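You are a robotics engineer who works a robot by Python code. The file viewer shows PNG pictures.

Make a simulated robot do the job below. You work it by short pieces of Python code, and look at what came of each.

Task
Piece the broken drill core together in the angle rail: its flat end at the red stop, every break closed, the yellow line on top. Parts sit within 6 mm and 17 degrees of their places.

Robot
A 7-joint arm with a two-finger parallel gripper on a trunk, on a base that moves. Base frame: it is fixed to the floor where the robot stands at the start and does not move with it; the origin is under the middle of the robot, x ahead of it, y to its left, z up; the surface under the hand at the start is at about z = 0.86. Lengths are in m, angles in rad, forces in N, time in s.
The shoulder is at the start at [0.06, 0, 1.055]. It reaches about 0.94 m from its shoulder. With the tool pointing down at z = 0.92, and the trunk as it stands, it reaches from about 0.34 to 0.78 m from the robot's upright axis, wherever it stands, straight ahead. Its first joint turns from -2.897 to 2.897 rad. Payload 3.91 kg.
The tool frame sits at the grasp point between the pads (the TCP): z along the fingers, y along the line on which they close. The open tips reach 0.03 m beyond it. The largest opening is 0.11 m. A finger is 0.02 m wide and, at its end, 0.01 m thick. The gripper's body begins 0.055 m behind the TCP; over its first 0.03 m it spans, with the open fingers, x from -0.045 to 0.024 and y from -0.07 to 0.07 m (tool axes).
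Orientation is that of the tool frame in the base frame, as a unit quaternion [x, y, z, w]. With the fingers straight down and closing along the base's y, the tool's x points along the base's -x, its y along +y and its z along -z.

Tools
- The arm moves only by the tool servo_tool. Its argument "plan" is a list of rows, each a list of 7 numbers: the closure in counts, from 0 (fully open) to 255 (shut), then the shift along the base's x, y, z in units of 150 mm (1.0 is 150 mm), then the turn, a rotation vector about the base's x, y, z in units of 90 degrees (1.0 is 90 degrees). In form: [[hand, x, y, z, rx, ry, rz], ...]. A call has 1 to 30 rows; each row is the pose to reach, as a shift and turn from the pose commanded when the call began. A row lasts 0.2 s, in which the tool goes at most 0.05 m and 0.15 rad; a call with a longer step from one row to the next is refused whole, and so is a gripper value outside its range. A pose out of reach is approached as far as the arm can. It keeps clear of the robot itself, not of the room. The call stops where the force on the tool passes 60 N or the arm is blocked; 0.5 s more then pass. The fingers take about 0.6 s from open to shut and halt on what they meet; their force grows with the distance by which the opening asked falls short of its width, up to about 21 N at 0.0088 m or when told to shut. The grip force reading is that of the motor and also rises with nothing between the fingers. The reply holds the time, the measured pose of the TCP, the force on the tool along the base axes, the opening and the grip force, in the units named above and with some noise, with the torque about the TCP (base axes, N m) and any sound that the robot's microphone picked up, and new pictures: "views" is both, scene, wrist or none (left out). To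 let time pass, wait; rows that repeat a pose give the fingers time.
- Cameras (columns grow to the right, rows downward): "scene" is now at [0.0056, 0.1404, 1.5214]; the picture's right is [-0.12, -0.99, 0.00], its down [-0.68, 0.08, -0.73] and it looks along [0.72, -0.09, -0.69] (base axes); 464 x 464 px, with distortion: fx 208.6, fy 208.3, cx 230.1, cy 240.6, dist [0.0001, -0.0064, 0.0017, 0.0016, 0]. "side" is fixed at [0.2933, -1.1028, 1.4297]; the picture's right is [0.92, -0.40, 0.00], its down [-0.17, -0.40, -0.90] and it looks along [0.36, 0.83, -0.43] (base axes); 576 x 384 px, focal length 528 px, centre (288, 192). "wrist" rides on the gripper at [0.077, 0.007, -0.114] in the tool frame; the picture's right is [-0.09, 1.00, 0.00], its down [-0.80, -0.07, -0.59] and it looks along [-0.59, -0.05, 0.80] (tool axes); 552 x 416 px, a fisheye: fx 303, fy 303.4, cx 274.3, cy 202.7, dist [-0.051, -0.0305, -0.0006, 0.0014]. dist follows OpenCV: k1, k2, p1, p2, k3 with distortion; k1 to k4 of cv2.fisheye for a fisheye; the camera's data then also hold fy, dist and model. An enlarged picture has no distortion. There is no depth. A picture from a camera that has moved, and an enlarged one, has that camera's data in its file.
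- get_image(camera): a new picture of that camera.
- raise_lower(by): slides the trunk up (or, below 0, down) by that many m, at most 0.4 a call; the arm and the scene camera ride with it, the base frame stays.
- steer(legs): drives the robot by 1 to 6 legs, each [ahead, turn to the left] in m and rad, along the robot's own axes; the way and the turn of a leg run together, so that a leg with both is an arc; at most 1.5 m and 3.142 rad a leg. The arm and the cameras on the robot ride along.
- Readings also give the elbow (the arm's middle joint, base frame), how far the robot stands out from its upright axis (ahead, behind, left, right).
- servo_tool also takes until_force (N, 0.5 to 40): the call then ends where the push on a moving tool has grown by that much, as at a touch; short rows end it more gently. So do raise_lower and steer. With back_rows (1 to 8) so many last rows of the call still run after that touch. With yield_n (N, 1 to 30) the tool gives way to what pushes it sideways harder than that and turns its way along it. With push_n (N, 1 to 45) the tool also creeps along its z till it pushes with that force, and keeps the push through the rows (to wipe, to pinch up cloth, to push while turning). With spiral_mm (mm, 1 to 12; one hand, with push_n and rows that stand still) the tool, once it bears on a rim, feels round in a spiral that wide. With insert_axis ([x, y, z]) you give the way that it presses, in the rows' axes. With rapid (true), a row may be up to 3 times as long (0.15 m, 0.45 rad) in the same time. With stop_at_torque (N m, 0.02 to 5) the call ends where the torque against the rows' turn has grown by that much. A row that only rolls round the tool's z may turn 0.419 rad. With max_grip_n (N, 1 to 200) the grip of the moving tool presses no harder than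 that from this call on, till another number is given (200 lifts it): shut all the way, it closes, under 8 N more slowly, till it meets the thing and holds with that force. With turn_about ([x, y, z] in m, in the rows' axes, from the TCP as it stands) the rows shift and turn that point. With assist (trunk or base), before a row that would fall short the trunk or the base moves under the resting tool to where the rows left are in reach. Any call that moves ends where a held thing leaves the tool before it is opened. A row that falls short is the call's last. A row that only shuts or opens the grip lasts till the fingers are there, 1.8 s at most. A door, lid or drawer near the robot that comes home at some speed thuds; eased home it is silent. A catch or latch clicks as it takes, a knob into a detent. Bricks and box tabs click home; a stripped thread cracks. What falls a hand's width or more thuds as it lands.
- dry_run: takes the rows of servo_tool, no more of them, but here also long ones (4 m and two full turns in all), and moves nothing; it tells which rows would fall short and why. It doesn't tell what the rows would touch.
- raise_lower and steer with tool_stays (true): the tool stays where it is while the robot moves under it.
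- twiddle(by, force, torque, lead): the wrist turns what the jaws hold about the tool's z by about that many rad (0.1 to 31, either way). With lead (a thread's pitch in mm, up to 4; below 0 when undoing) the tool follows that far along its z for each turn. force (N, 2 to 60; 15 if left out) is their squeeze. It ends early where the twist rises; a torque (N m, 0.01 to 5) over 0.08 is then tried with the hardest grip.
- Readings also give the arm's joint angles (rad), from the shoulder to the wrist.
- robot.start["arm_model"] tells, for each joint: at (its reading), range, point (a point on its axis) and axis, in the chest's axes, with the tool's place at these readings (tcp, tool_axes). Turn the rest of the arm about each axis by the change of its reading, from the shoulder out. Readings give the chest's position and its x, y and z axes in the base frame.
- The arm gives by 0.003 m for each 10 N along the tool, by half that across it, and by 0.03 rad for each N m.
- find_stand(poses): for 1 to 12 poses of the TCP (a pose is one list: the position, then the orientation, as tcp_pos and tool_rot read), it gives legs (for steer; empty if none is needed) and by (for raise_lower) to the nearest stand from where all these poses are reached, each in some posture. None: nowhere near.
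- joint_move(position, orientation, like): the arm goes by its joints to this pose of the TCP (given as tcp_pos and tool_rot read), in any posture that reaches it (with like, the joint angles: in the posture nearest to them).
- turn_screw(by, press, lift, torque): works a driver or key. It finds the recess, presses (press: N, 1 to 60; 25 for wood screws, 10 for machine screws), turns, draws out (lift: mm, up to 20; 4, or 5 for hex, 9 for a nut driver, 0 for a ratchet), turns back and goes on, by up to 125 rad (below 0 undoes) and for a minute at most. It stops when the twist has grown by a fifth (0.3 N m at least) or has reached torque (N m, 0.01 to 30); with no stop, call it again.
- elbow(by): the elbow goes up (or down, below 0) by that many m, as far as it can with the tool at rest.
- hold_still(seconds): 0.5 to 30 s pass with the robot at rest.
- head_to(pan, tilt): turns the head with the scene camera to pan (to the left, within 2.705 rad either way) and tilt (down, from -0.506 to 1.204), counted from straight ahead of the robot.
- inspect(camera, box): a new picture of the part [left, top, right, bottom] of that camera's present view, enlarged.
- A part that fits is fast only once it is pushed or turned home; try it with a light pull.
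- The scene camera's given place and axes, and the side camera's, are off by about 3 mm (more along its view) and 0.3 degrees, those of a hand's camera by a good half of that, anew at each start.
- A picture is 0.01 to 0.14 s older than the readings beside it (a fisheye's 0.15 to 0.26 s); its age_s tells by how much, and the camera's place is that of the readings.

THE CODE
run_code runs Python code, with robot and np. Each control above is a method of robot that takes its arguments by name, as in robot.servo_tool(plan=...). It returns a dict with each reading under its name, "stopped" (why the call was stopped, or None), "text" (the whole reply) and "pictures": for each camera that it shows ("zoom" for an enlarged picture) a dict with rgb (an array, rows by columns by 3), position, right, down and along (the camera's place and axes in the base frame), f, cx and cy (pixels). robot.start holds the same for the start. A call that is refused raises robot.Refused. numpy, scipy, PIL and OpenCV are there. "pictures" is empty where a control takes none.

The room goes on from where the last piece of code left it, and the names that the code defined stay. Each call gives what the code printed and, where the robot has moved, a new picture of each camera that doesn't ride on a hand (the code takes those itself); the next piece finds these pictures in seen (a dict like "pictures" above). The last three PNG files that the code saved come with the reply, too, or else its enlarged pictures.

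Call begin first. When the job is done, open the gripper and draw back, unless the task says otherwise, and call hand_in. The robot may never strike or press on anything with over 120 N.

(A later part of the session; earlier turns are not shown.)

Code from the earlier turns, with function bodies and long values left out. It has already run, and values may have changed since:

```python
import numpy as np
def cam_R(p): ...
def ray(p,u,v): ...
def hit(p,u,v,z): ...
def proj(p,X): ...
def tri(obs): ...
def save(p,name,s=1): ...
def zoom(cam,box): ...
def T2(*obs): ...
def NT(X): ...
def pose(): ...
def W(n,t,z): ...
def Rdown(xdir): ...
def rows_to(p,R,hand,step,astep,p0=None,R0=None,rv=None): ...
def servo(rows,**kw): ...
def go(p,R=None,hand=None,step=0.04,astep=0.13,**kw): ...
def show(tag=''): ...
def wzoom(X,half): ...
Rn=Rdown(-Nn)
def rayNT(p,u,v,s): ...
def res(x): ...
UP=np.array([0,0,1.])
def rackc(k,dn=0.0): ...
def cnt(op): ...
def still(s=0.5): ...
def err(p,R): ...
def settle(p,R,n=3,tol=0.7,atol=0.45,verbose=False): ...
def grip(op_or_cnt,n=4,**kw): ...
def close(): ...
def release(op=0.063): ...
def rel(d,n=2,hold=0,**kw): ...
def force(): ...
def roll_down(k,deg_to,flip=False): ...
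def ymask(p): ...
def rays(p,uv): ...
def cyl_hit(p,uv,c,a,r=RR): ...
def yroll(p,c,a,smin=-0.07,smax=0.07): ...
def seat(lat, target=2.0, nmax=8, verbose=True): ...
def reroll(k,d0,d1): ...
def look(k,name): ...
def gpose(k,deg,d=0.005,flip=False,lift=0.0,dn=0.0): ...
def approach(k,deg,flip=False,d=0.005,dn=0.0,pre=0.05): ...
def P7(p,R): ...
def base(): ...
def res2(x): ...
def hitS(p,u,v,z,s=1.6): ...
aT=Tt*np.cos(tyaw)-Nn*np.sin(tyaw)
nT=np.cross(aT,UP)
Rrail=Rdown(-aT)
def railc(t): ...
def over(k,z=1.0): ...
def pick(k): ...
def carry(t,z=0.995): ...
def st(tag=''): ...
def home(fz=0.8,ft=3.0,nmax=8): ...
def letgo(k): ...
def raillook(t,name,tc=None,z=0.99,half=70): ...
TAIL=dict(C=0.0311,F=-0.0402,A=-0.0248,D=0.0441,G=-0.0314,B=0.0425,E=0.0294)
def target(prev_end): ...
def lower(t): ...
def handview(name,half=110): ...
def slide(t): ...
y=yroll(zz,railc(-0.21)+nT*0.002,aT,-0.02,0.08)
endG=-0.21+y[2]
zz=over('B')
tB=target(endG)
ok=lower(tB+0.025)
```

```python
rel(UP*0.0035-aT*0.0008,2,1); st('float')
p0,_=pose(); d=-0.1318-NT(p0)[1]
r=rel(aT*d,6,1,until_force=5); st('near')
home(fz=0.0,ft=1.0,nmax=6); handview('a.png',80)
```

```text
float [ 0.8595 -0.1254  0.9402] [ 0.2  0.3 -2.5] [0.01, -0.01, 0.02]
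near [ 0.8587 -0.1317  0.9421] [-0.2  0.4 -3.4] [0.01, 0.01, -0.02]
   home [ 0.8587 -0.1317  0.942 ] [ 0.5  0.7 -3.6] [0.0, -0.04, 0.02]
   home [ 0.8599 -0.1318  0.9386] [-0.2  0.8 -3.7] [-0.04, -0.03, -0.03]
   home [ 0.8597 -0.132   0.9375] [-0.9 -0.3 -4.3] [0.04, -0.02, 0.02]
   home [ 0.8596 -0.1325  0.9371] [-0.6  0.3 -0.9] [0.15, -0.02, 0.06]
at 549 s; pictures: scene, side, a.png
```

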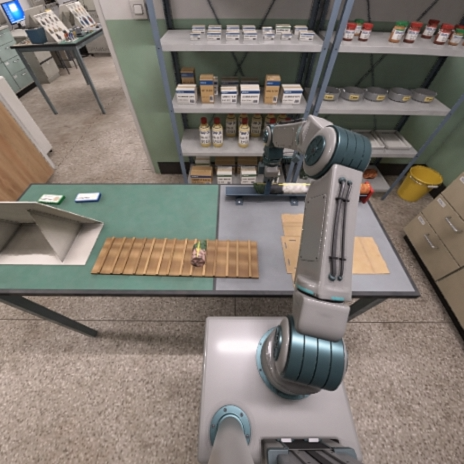

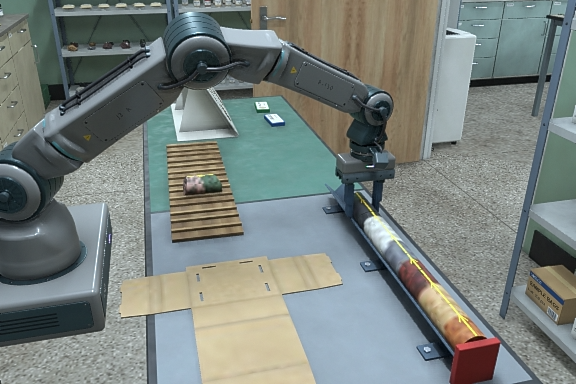

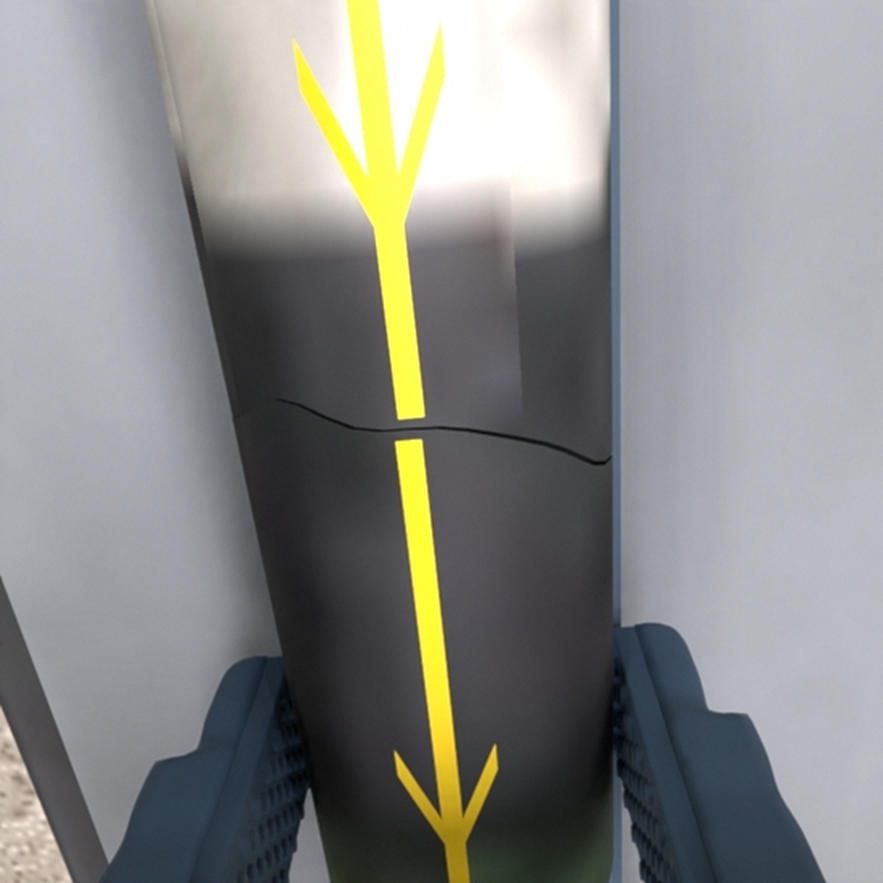

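```python
home(fz=0.3,ft=5.5,nmax=6); handview('a.png',80)
```

```text
home [ 0.8596 -0.1325  0.9371] [-1.7  0.5 -2.1] [0.15, -0.02, 0.1]
   home [ 0.8588 -0.1318  0.937 ] [-0.   0.3  0.4] [0.0, -0.11, 0.08]
   home [ 0.8588 -0.1318  0.9369] [3.4 2.1 1.2] [-0.01, -0.09, 0.12]
   home [ 0.8589 -0.1319  0.9369] [0.6 4.3 0.3] [0.03, -0.06, 0.09]
at 553 s; pictures: scene, side, a.png
```

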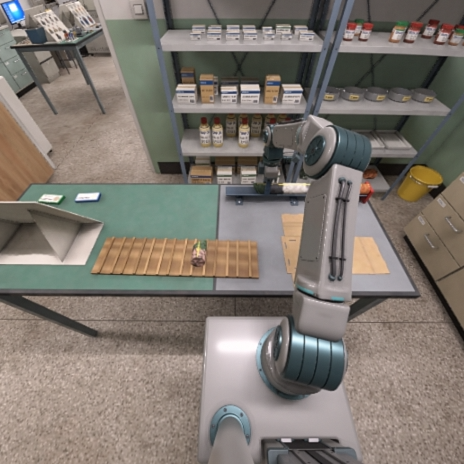

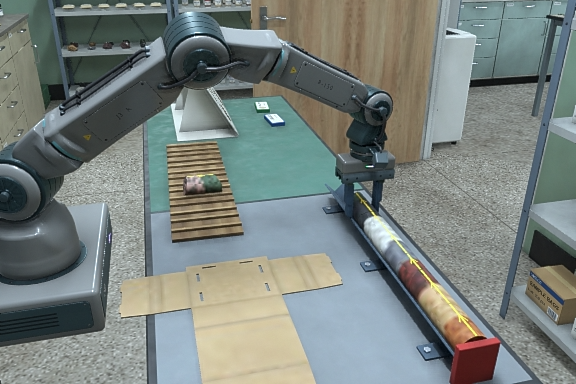

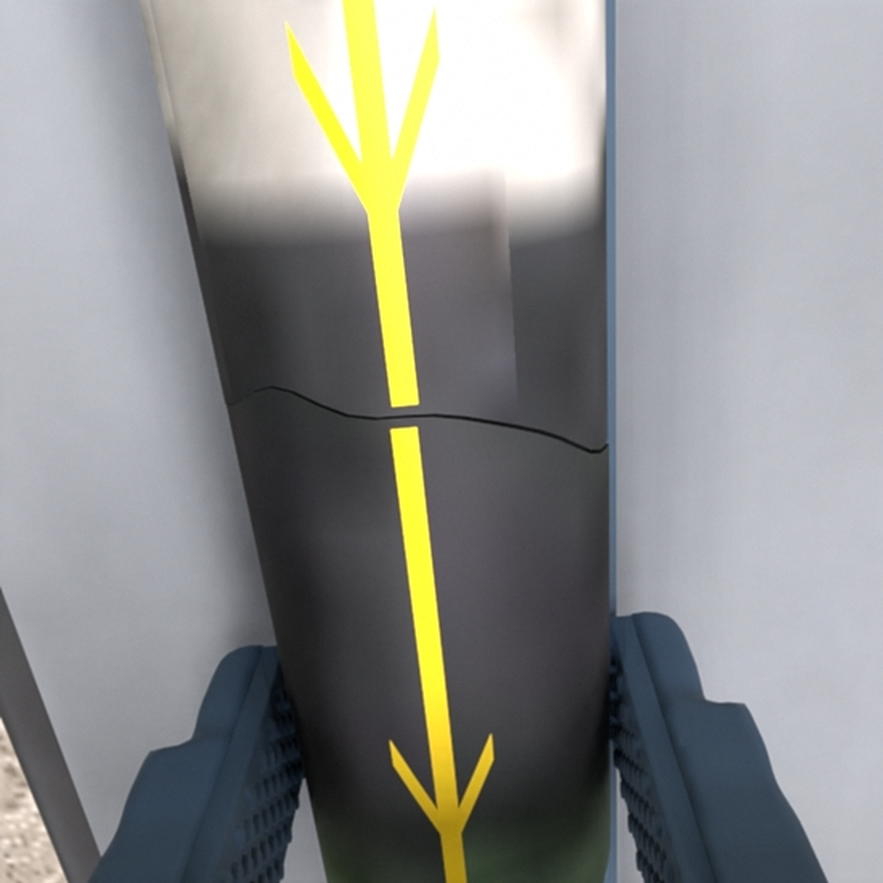

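```python
home(fz=-0.5,ft=8.0,nmax=5); handview('a.png',80)
rel(aT*0.001,1,1); st()
letgo('B')
zz=raillook(-0.105,'b.png',tc=-0.135,half=85); y=yroll(zz,railc(-0.13)+nT*0.002,aT,-0.02,0.08); print(y)
endB=-0.13+y[2]; print('end',endB)
zz=over('E'); save(zz,'c.png',1.6)
```

```text
home [ 0.8589 -0.1319  0.9369] [0.2 3.7 0.7] [-0.01, -0.06, 0.09]
   home [ 0.8589 -0.132   0.9369] [-0.4  3.9 -1.3] [0.06, -0.09, 0.11]
   home [ 0.8589 -0.1321  0.9369] [ 0.5  6.7 -0.1] [0.04, -0.05, 0.11]
 [ 0.8589 -0.1321  0.9369] [ 0.1  5.1 -0.6] [0.08, -0.1, 0.14]
released [ 0.8588 -0.132   0.9371] [ 0.2  0.2 -0.3] [0.01, 0.02, 0.01]
[-5.4934e+00 -1.9800e-02  3.8300e-02  2.1060e+03]
end -0.0917
over t 567.1 NTz [0.5441 0.13   0.9975] x [ 1.    -0.024  0.   ] z [ 0.  0. -1.] F [0.4 0.5 0.2] open 0.0637 grip 0.0 q [0.113, 0.374, 0.937, 2.073, -0.393, 0.881, -2.07]
E [ 8.6558e+00 -3.2400e-02  2.9300e-02  1.4030e+03]
at 567 s; pictures: scene, side, a.png, b.png, c.png
```

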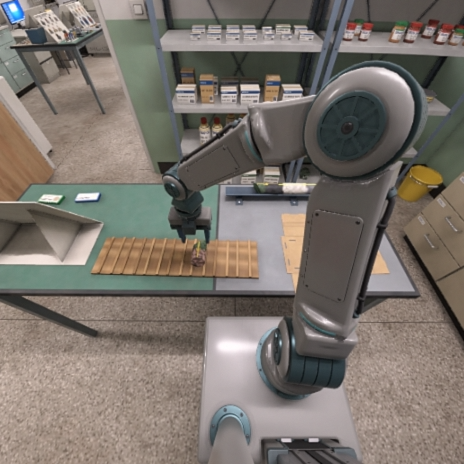

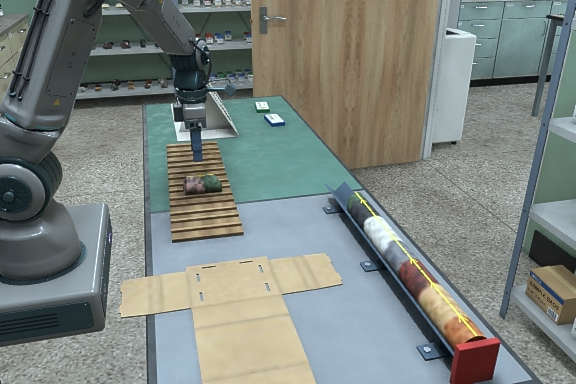

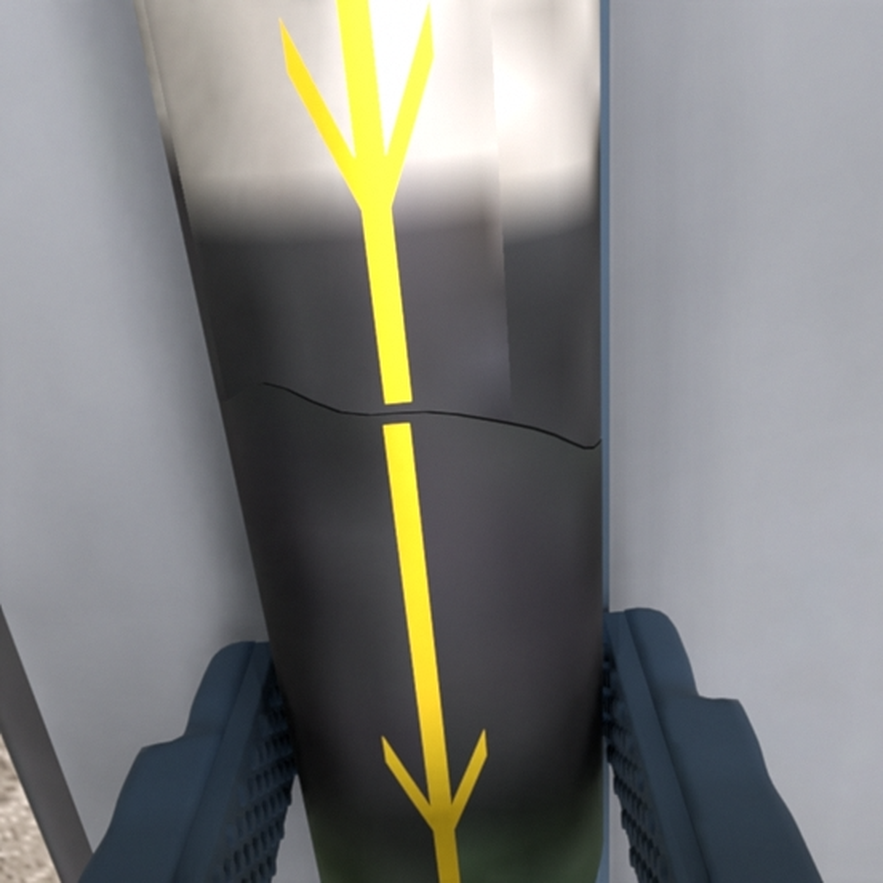

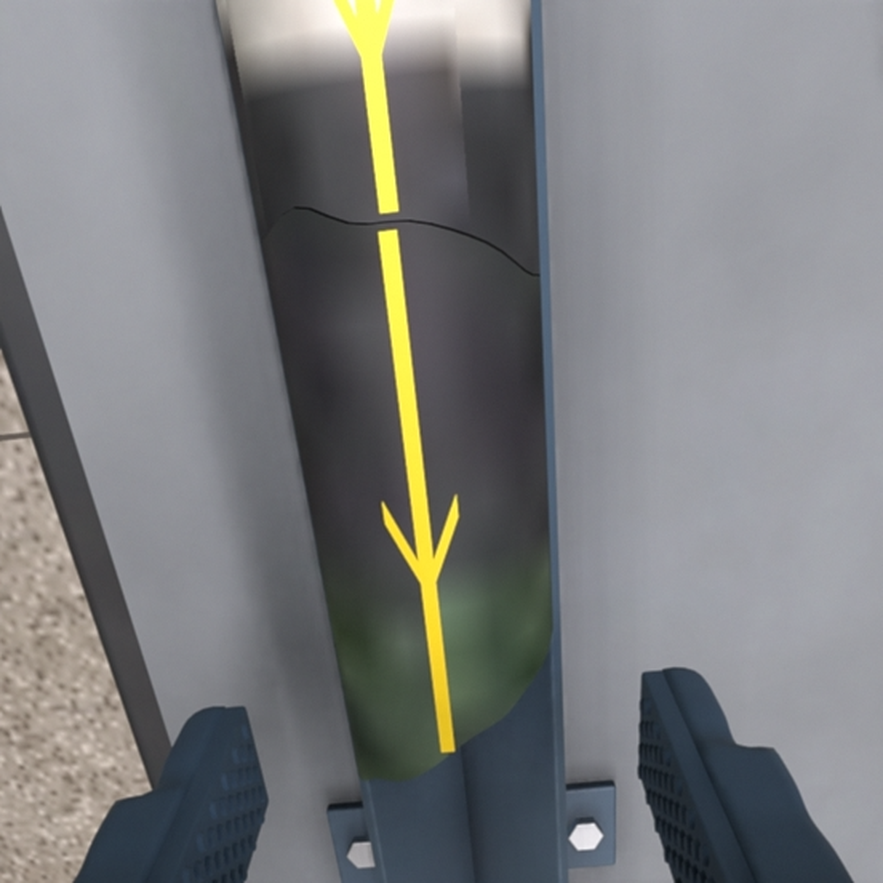

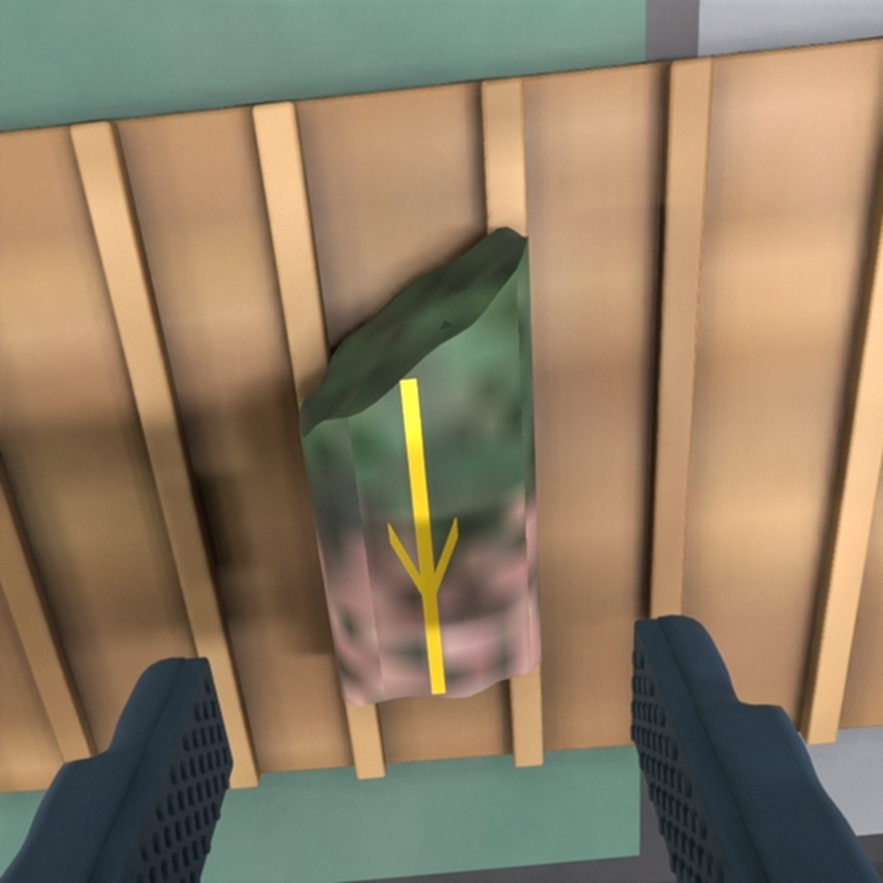

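```python
RAILN=0.857; RAILZ=0.9133
pick('E'); tE=target(endB); print('target',tE)
carry(tE+0.025); ok=lower(tE+0.025); handview('a.png',100)
if ok:
    slide(tE); handview('b.png',80)
```

```text
settled [-0.6 -0.3  0.2] [0.   0.   0.24]
down t 571.1 NTz [0.5461 0.1309 0.9159] x [ 0.999 -0.034  0.   ] z [ 0.    -0.004 -1.   ] F [-0.5  0.3  0.2] open 0.0637 grip 0.1 q [-0.031, 0.529, 0.78, 2.14, -0.586, 0.698, -1.899]
  err [-0.3  1.2 -0.6] [-0.23 -0.01 -0.33]
closed t 573.6 NTz [0.547  0.1294 0.9161] x [ 0.999 -0.036  0.   ] z [ 0.  0. -1.] F [ 0.4 -0.   0. ] open 0.0474 grip 20.8 q [-0.028, 0.527, 0.78, 2.143, -0.585, 0.695, -1.902]
{'k': 'E', 'h': np.float64(0.02410000000000001), 's': np.float64(-0.0034025512335757366)}
lift t 574.6 NTz [0.5458 0.1293 0.9278] x [ 0.999 -0.034 -0.002] z [-0.002  0.002 -1.   ] F [ 0.9 -0.5 -3.1] open 0.0474 grip 21.1 q [-0.005, 0.503, 0.81, 2.136, -0.553, 0.721, -1.927]
torque [0.0, -0.03, 0.03]
up t 576.0 NTz [0.5454 0.1288 0.9933] x [ 1.    -0.024  0.   ] z [ 0.  0. -1.] F [-0.5 -1.  -2.6] open 0.0474 grip 21.4 q [0.115, 0.38, 0.937, 2.08, -0.4, 0.869, -2.065]
target -0.05689744876642427
carried t 580.9 NTz [ 0.8601 -0.031   0.9965] x [-0.007 -1.     0.004] z [ 0.002 -0.004 -1.   ] F [-0.6 -1.2 -4.1] open 0.0474 grip 20.1 q [0.056, 0.838, 0.405, 1.126, -0.318, 1.237, -1.234]
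  settled [-0.5  0.2  0.5] [-0.24 -0.1  -0.13]
low t 585.7 NTz [ 0.8587 -0.0329  0.9412] x [-0.007 -1.    -0.006] z [-0.     0.006 -1.   ] F [-0.4 -0.3 -4.1] open 0.0474 grip 20.7 q [0.059, 0.89, 0.391, 1.19, -0.33, 1.121, -1.223]
seat z 0.9374 N 0.8592
near [ 0.8571 -0.0503  0.9371] [ 0.3 -0.3 -3.1] [-0.03, 0.02, 0.06]
STOPPED: stopped in row 7: the force on the tool changed by as much as was asked; the commanded pose now lies on the row's line, as far along as the tool got
touch [ 0.8591 -0.055   0.9399] [-0.7  1.1 -3.2] [0.08, 0.01, -0.02]
at 591 s; pictures: scene, side, a.png, b.png
```

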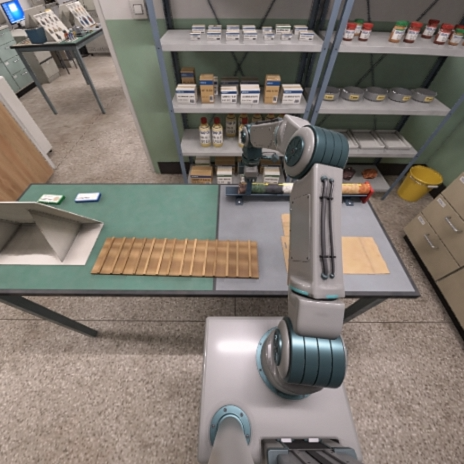

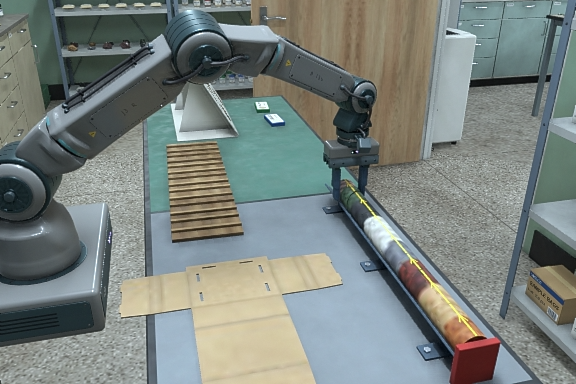

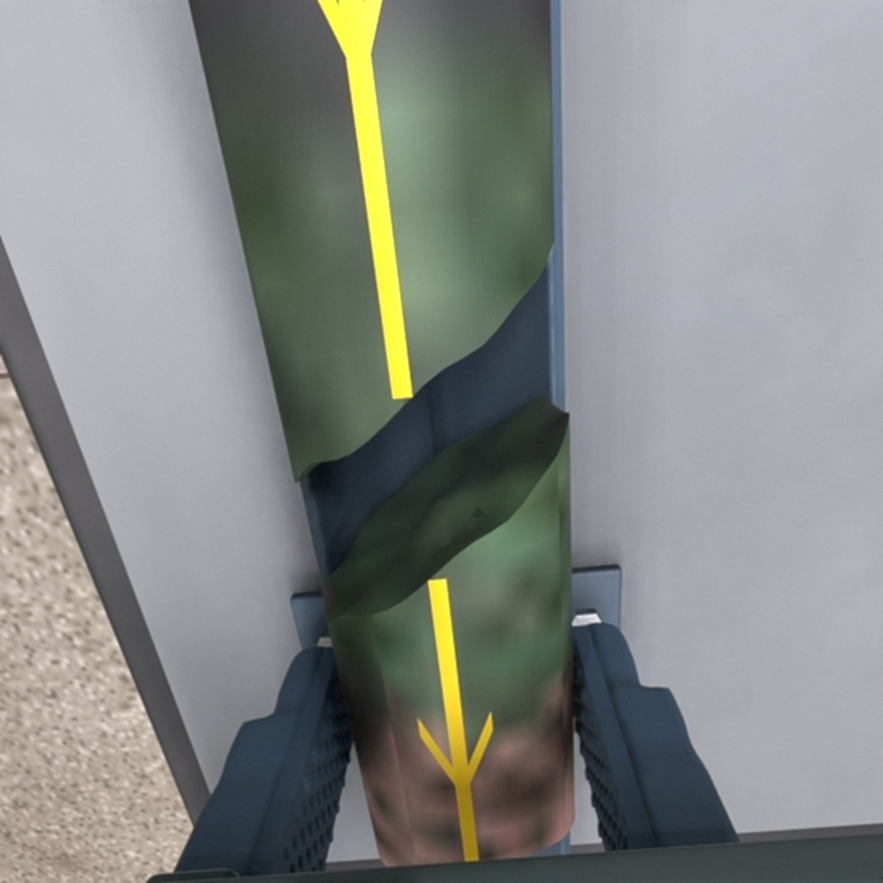

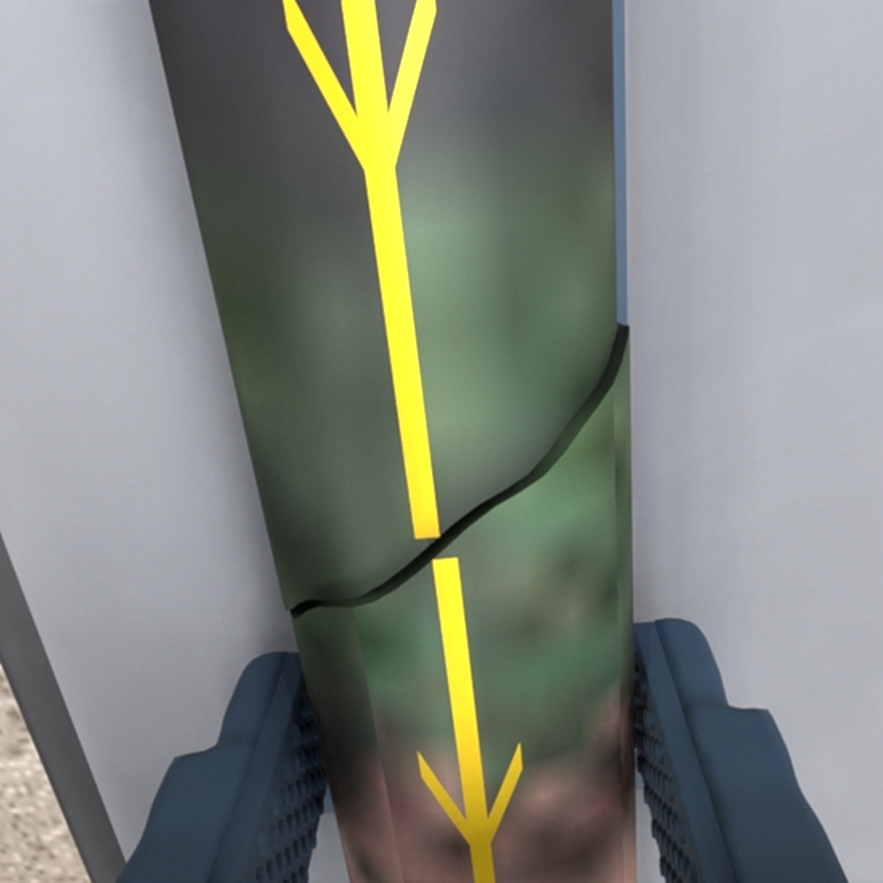

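```python
rel(aT*0.0007+nT*0.0008-UP*0.001,2,1)
home(fz=1.0,ft=0.5,nmax=7); handview('a.png',80)
home(fz=1.0,ft=5.0,nmax=5); handview('b.png',80)
```

```text
home [ 0.8582 -0.0552  0.9383] [ 0.4  0.5 -3.5] [0.02, 0.0, -0.01]
   home [ 0.859  -0.0546  0.9359] [-0.1 -0.3 -3.5] [0.02, 0.01, -0.01]
   home [ 0.8589 -0.0545  0.9359] [ 1.7 -0.5 -2.3] [-0.03, -0.04, 0.02]
   home [ 0.8593 -0.0547  0.9356] [ 2.2  0.9 -0.9] [0.03, -0.05, -0.02]
   home [ 0.8596 -0.0547  0.9354] [ 1.  -0.5  2.6] [-0.05, 0.0, -0.02]
   home [ 0.8595 -0.0546  0.9354] [0.5 0.2 0. ] [-0.02, -0.01, -0.06]
   home [ 0.8595 -0.0546  0.9354] [0.4 0.6 0.9] [-0.05, 0.0, -0.05]
   home [ 0.8596 -0.0547  0.9354] [-0.2  2.1  0.2] [-0.02, 0.0, -0.05]
   home [ 0.8596 -0.0547  0.9354] [-0.8  3.5  0.5] [-0.04, 0.03, -0.06]
at 602 s; pictures: scene, side, a.png, b.png
```

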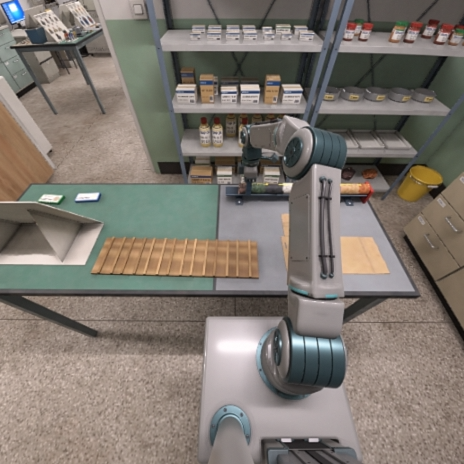

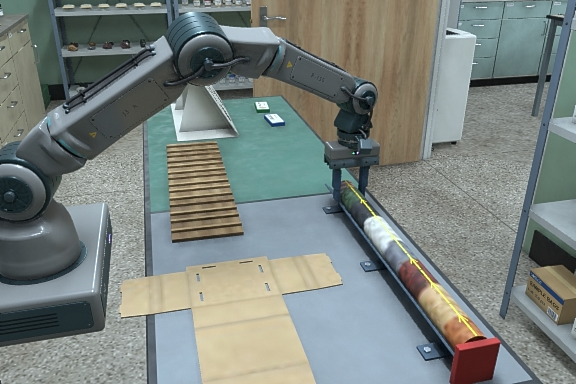

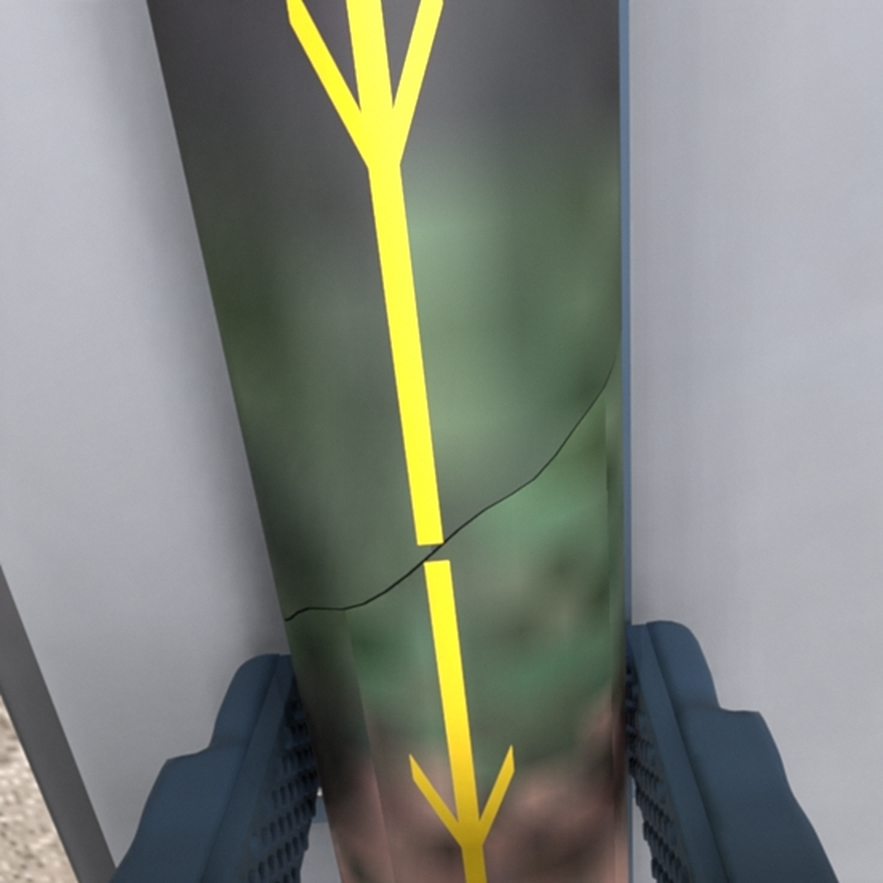

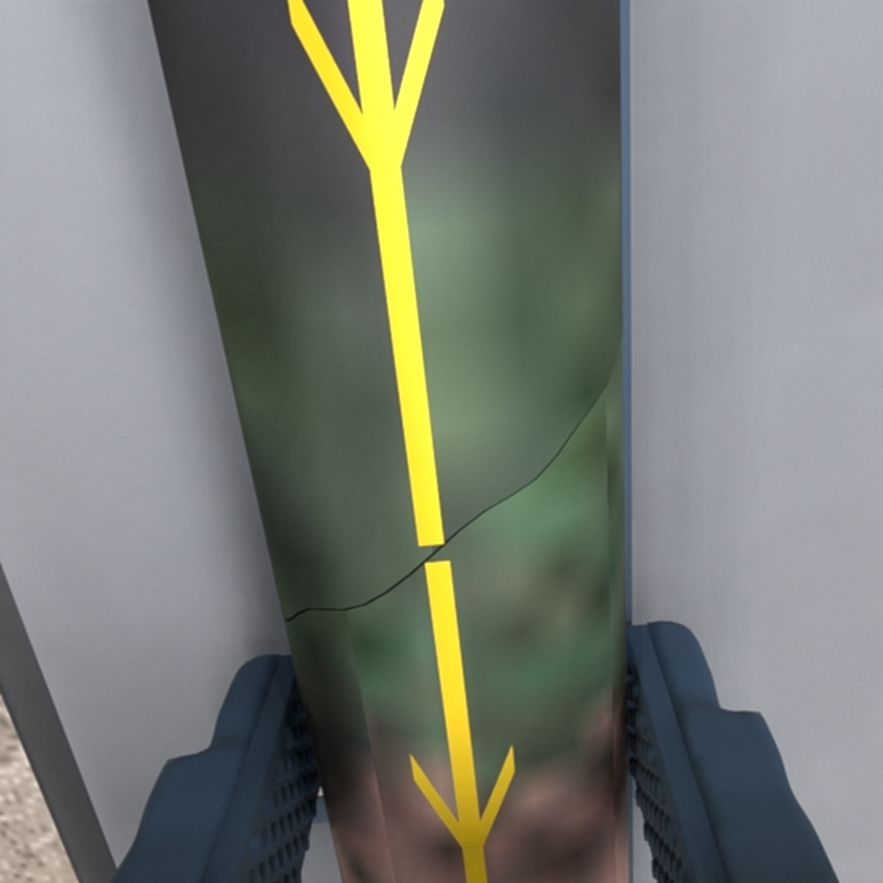

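```python
letgo('E')
ims=[]
p=railc(-0.03); p[2]=1.02; go(p,Rrail,hand=0)
for t in (-0.03,-0.16,-0.29,-0.41):
    p=railc(t); p[2]=1.02; r=go(p,Rrail); still(); show()
    w,zz=wzoom(railc(t-0.025)+UP*0.02,90); ims.append(zz['rgb'])
    print(t,yroll(zz,railc(t-0.025)+nT*0.002,aT,-0.07,0.07))
save(np.hstack([im[:,130:420] for im in ims[::-1]]),'a.png',1.3)
go(W(0.60,-0.30,1.15),Rn); still(); show()
```

```text
released [ 0.8587 -0.0533  0.9367] [-0.4 -0.2 -1.6] [0.04, 0.01, 0.02]
 t 608.8 NTz [ 0.8601 -0.0299  1.0207] x [-0.008 -1.     0.005] z [ 0.006 -0.005 -1.   ] F [-0.1 -0.6  0.3] open 0.1103 grip 0.0 q [0.047, 0.822, 0.403, 1.084, -0.309, 1.288, -1.241]
-0.03 [-3.1884e+00 -4.6600e-02  2.7800e-02  1.4670e+03]
 t 611.0 NTz [ 0.8606 -0.1585  1.0197] x [ 0.004 -1.    -0.005] z [-0.003  0.005 -1.   ] F [0.7 0.1 0.9] open 0.1103 grip 0.1 q [0.257, 0.805, 0.398, 1.117, -0.29, 1.278, -1.459]
-0.16 [-3.0362e+00 -6.9000e-02  6.9100e-02  2.8570e+03]
 t 613.2 NTz [ 0.858  -0.2933  1.0187] x [-0.01  -1.     0.003] z [-0.005 -0.003 -1.   ] F [-0.5 -0.7 -0.2] open 0.1103 grip 0.1 q [0.429, 0.859, 0.374, 1.009, -0.293, 1.325, -1.667]
-0.29 [-2.2796e+00 -6.9400e-02  6.9200e-02  2.9410e+03]
 t 614.9 NTz [ 0.8577 -0.4075  1.0204] x [-0.008 -1.     0.004] z [ 0.005 -0.004 -1.   ] F [ 0.8 -1.2  0. ] open 0.1103 grip 0.0 q [0.534, 1.005, 0.354, 0.709, -0.302, 1.457, -1.869]
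-0.41 [-2.6123e+00 -6.9700e-02  6.9600e-02  3.4020e+03]
 t 619.0 NTz [ 0.598  -0.302   1.1513] x [-1.    -0.008  0.   ] z [ 0.  0. -1.] F [ 0.2 -0.3  0.7] open 0.1103 grip 0.0 q [0.557, 0.08, 0.131, 1.812, -0.012, 1.25, -0.431]
at 619 s; pictures: scene, side, a.png
```

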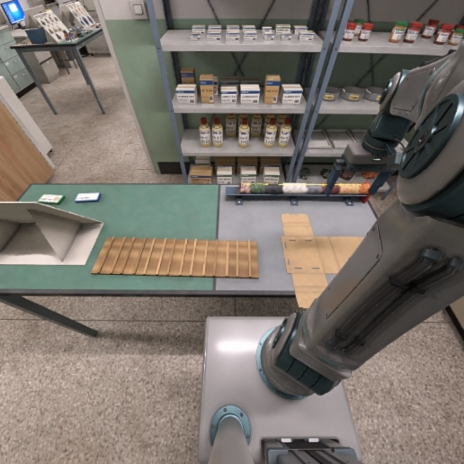

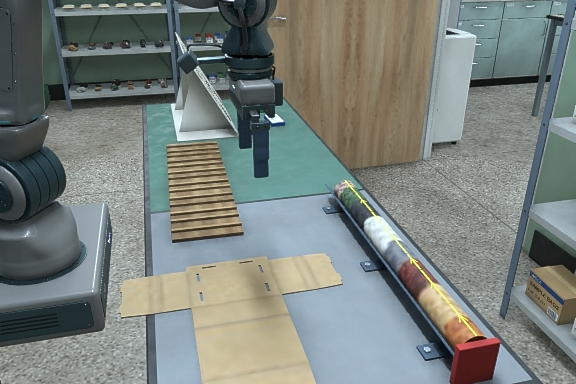

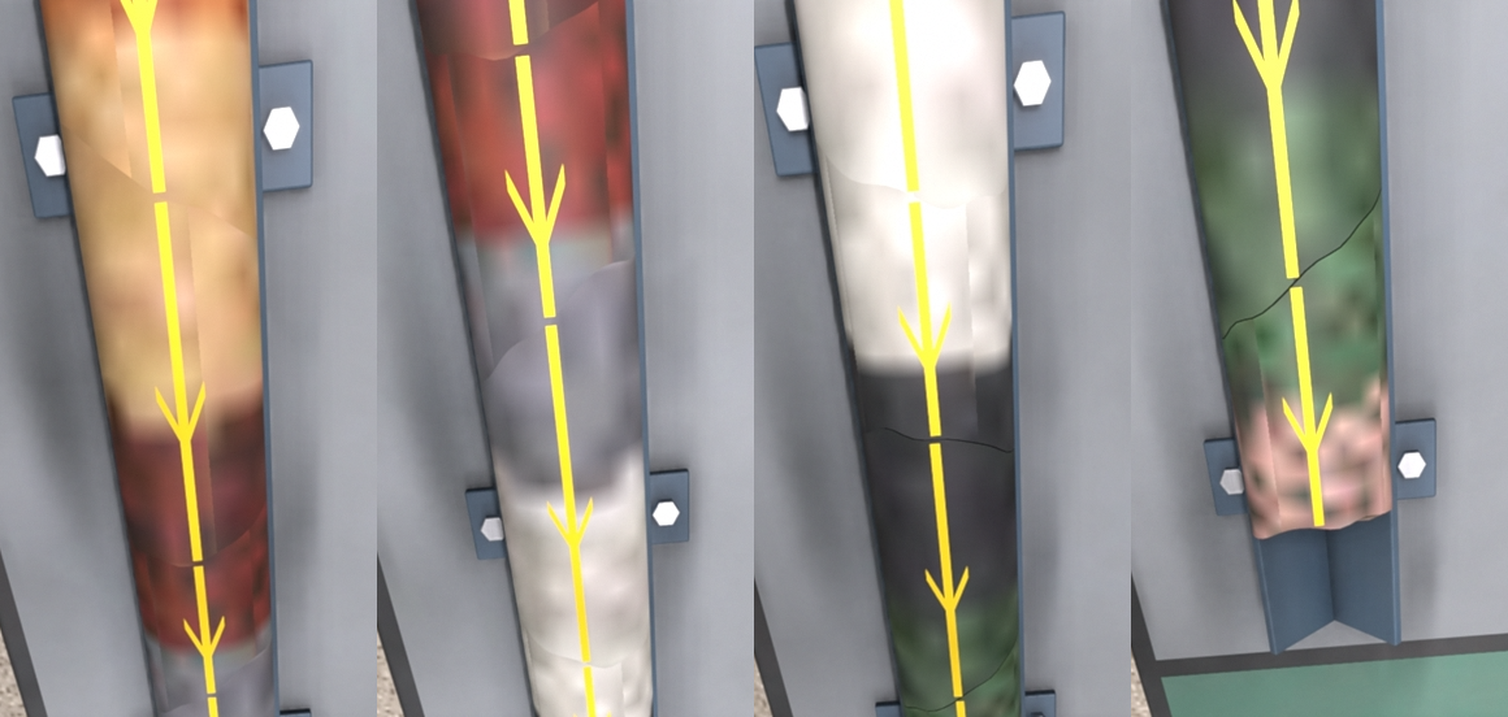

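```python
go(W(0.55,-0.05,1.18),Rn); still(2.0); show()
sc=robot.get_image(camera='scene')['pictures']['scene']
go(W(0.52,-0.42,1.18),Rn); still(1.0); show()
sc=robot.get_image(camera='scene')['pictures']['scene']
u1,v1=proj(sc,railc(-0.01))[0]; u2,v2=proj(sc,railc(-0.58))[0]
za=zoom('scene',[u1-3,v1-20,u2+3,v1+20]); save(za['rgb'][150:320],'a.png',2.6)
u2,v2=proj(sc,railc(-0.54))[0]
save(zoom('scene',[u2-20,v2-20,u2+20,v2+20]),'b.png',1.8)
save(zoom('side',[315,170,520,384]),'c.png',1.8)
```

```text
t 623.2 NTz [ 0.5505 -0.047   1.1792] x [-1.    -0.    -0.004] z [ 0.004  0.    -1.   ] F [0.3 0.4 0.1] open 0.1103 grip 0.0 q [0.325, -0.159, 0.499, 1.958, 0.077, 1.321, 0.147]
 t 627.0 NTz [ 0.5196 -0.4214  1.18  ] x [-1.    -0.002 -0.002] z [ 0.002  0.    -1.   ] F [-0.8 -0.3  0.1] open 0.1103 grip 0.0 q [0.668, 0.075, -0.124, 1.731, 0.012, 1.333, -0.798]
at 627 s; pictures: scene, side, a.png, b.png, c.png
```

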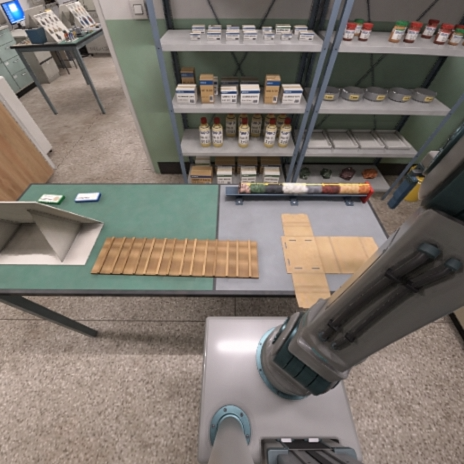

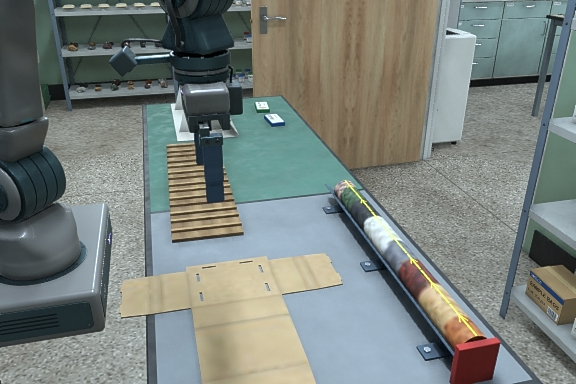

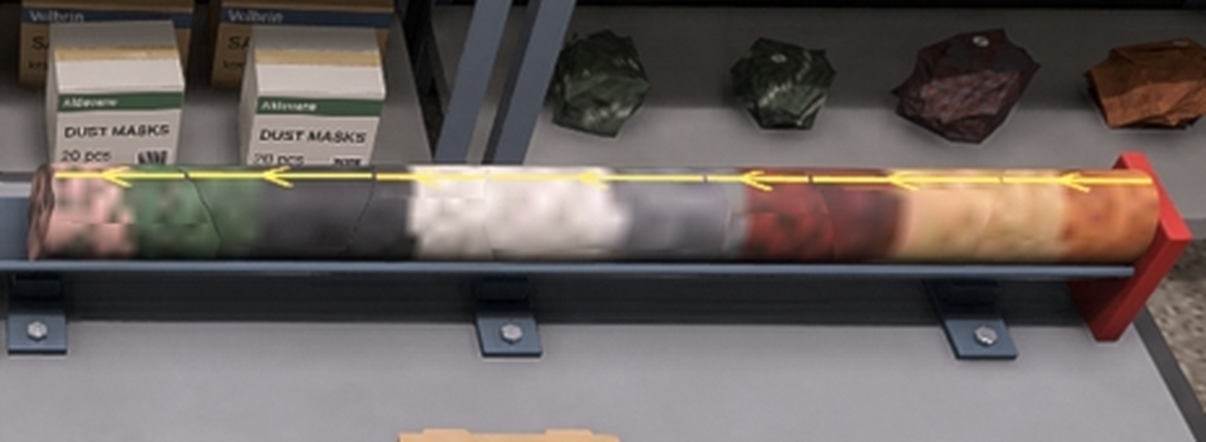

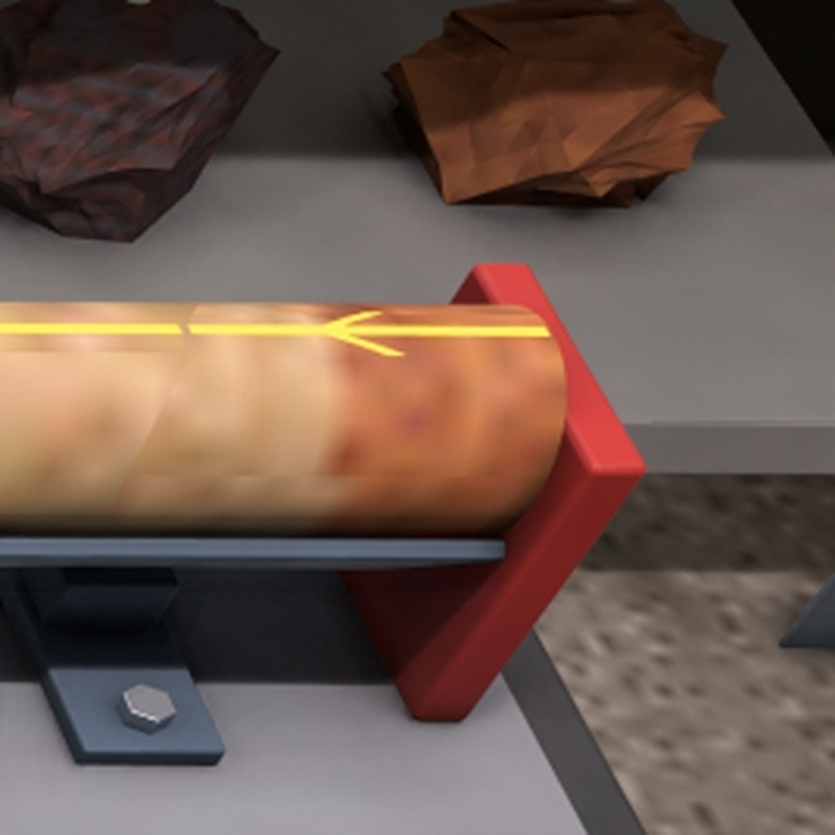

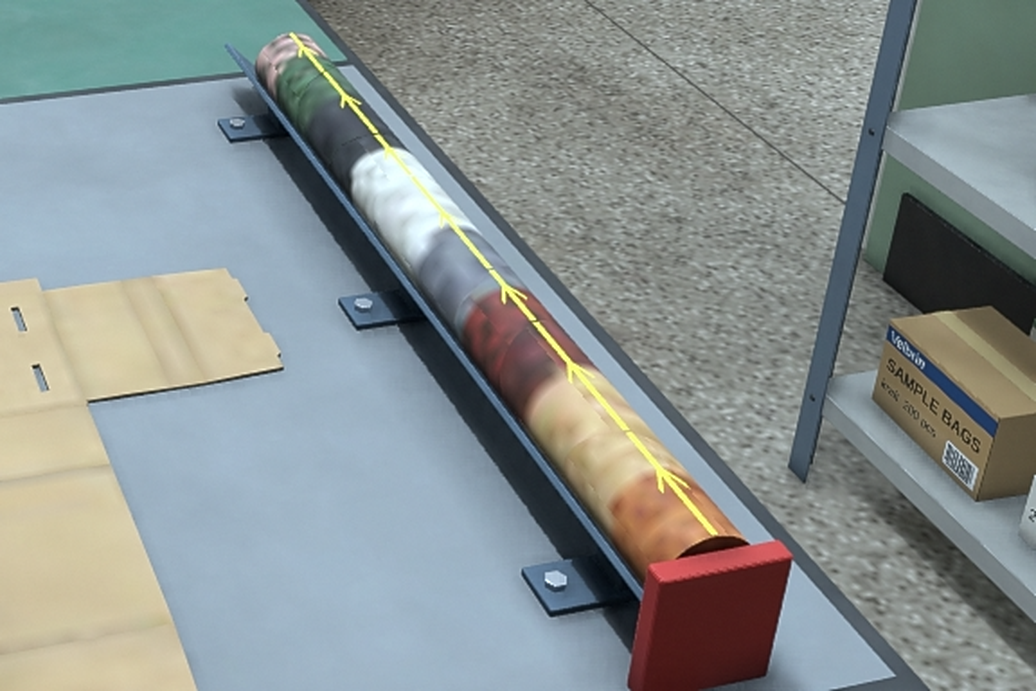

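Request:
hand_in()

```text
Handed in.
```

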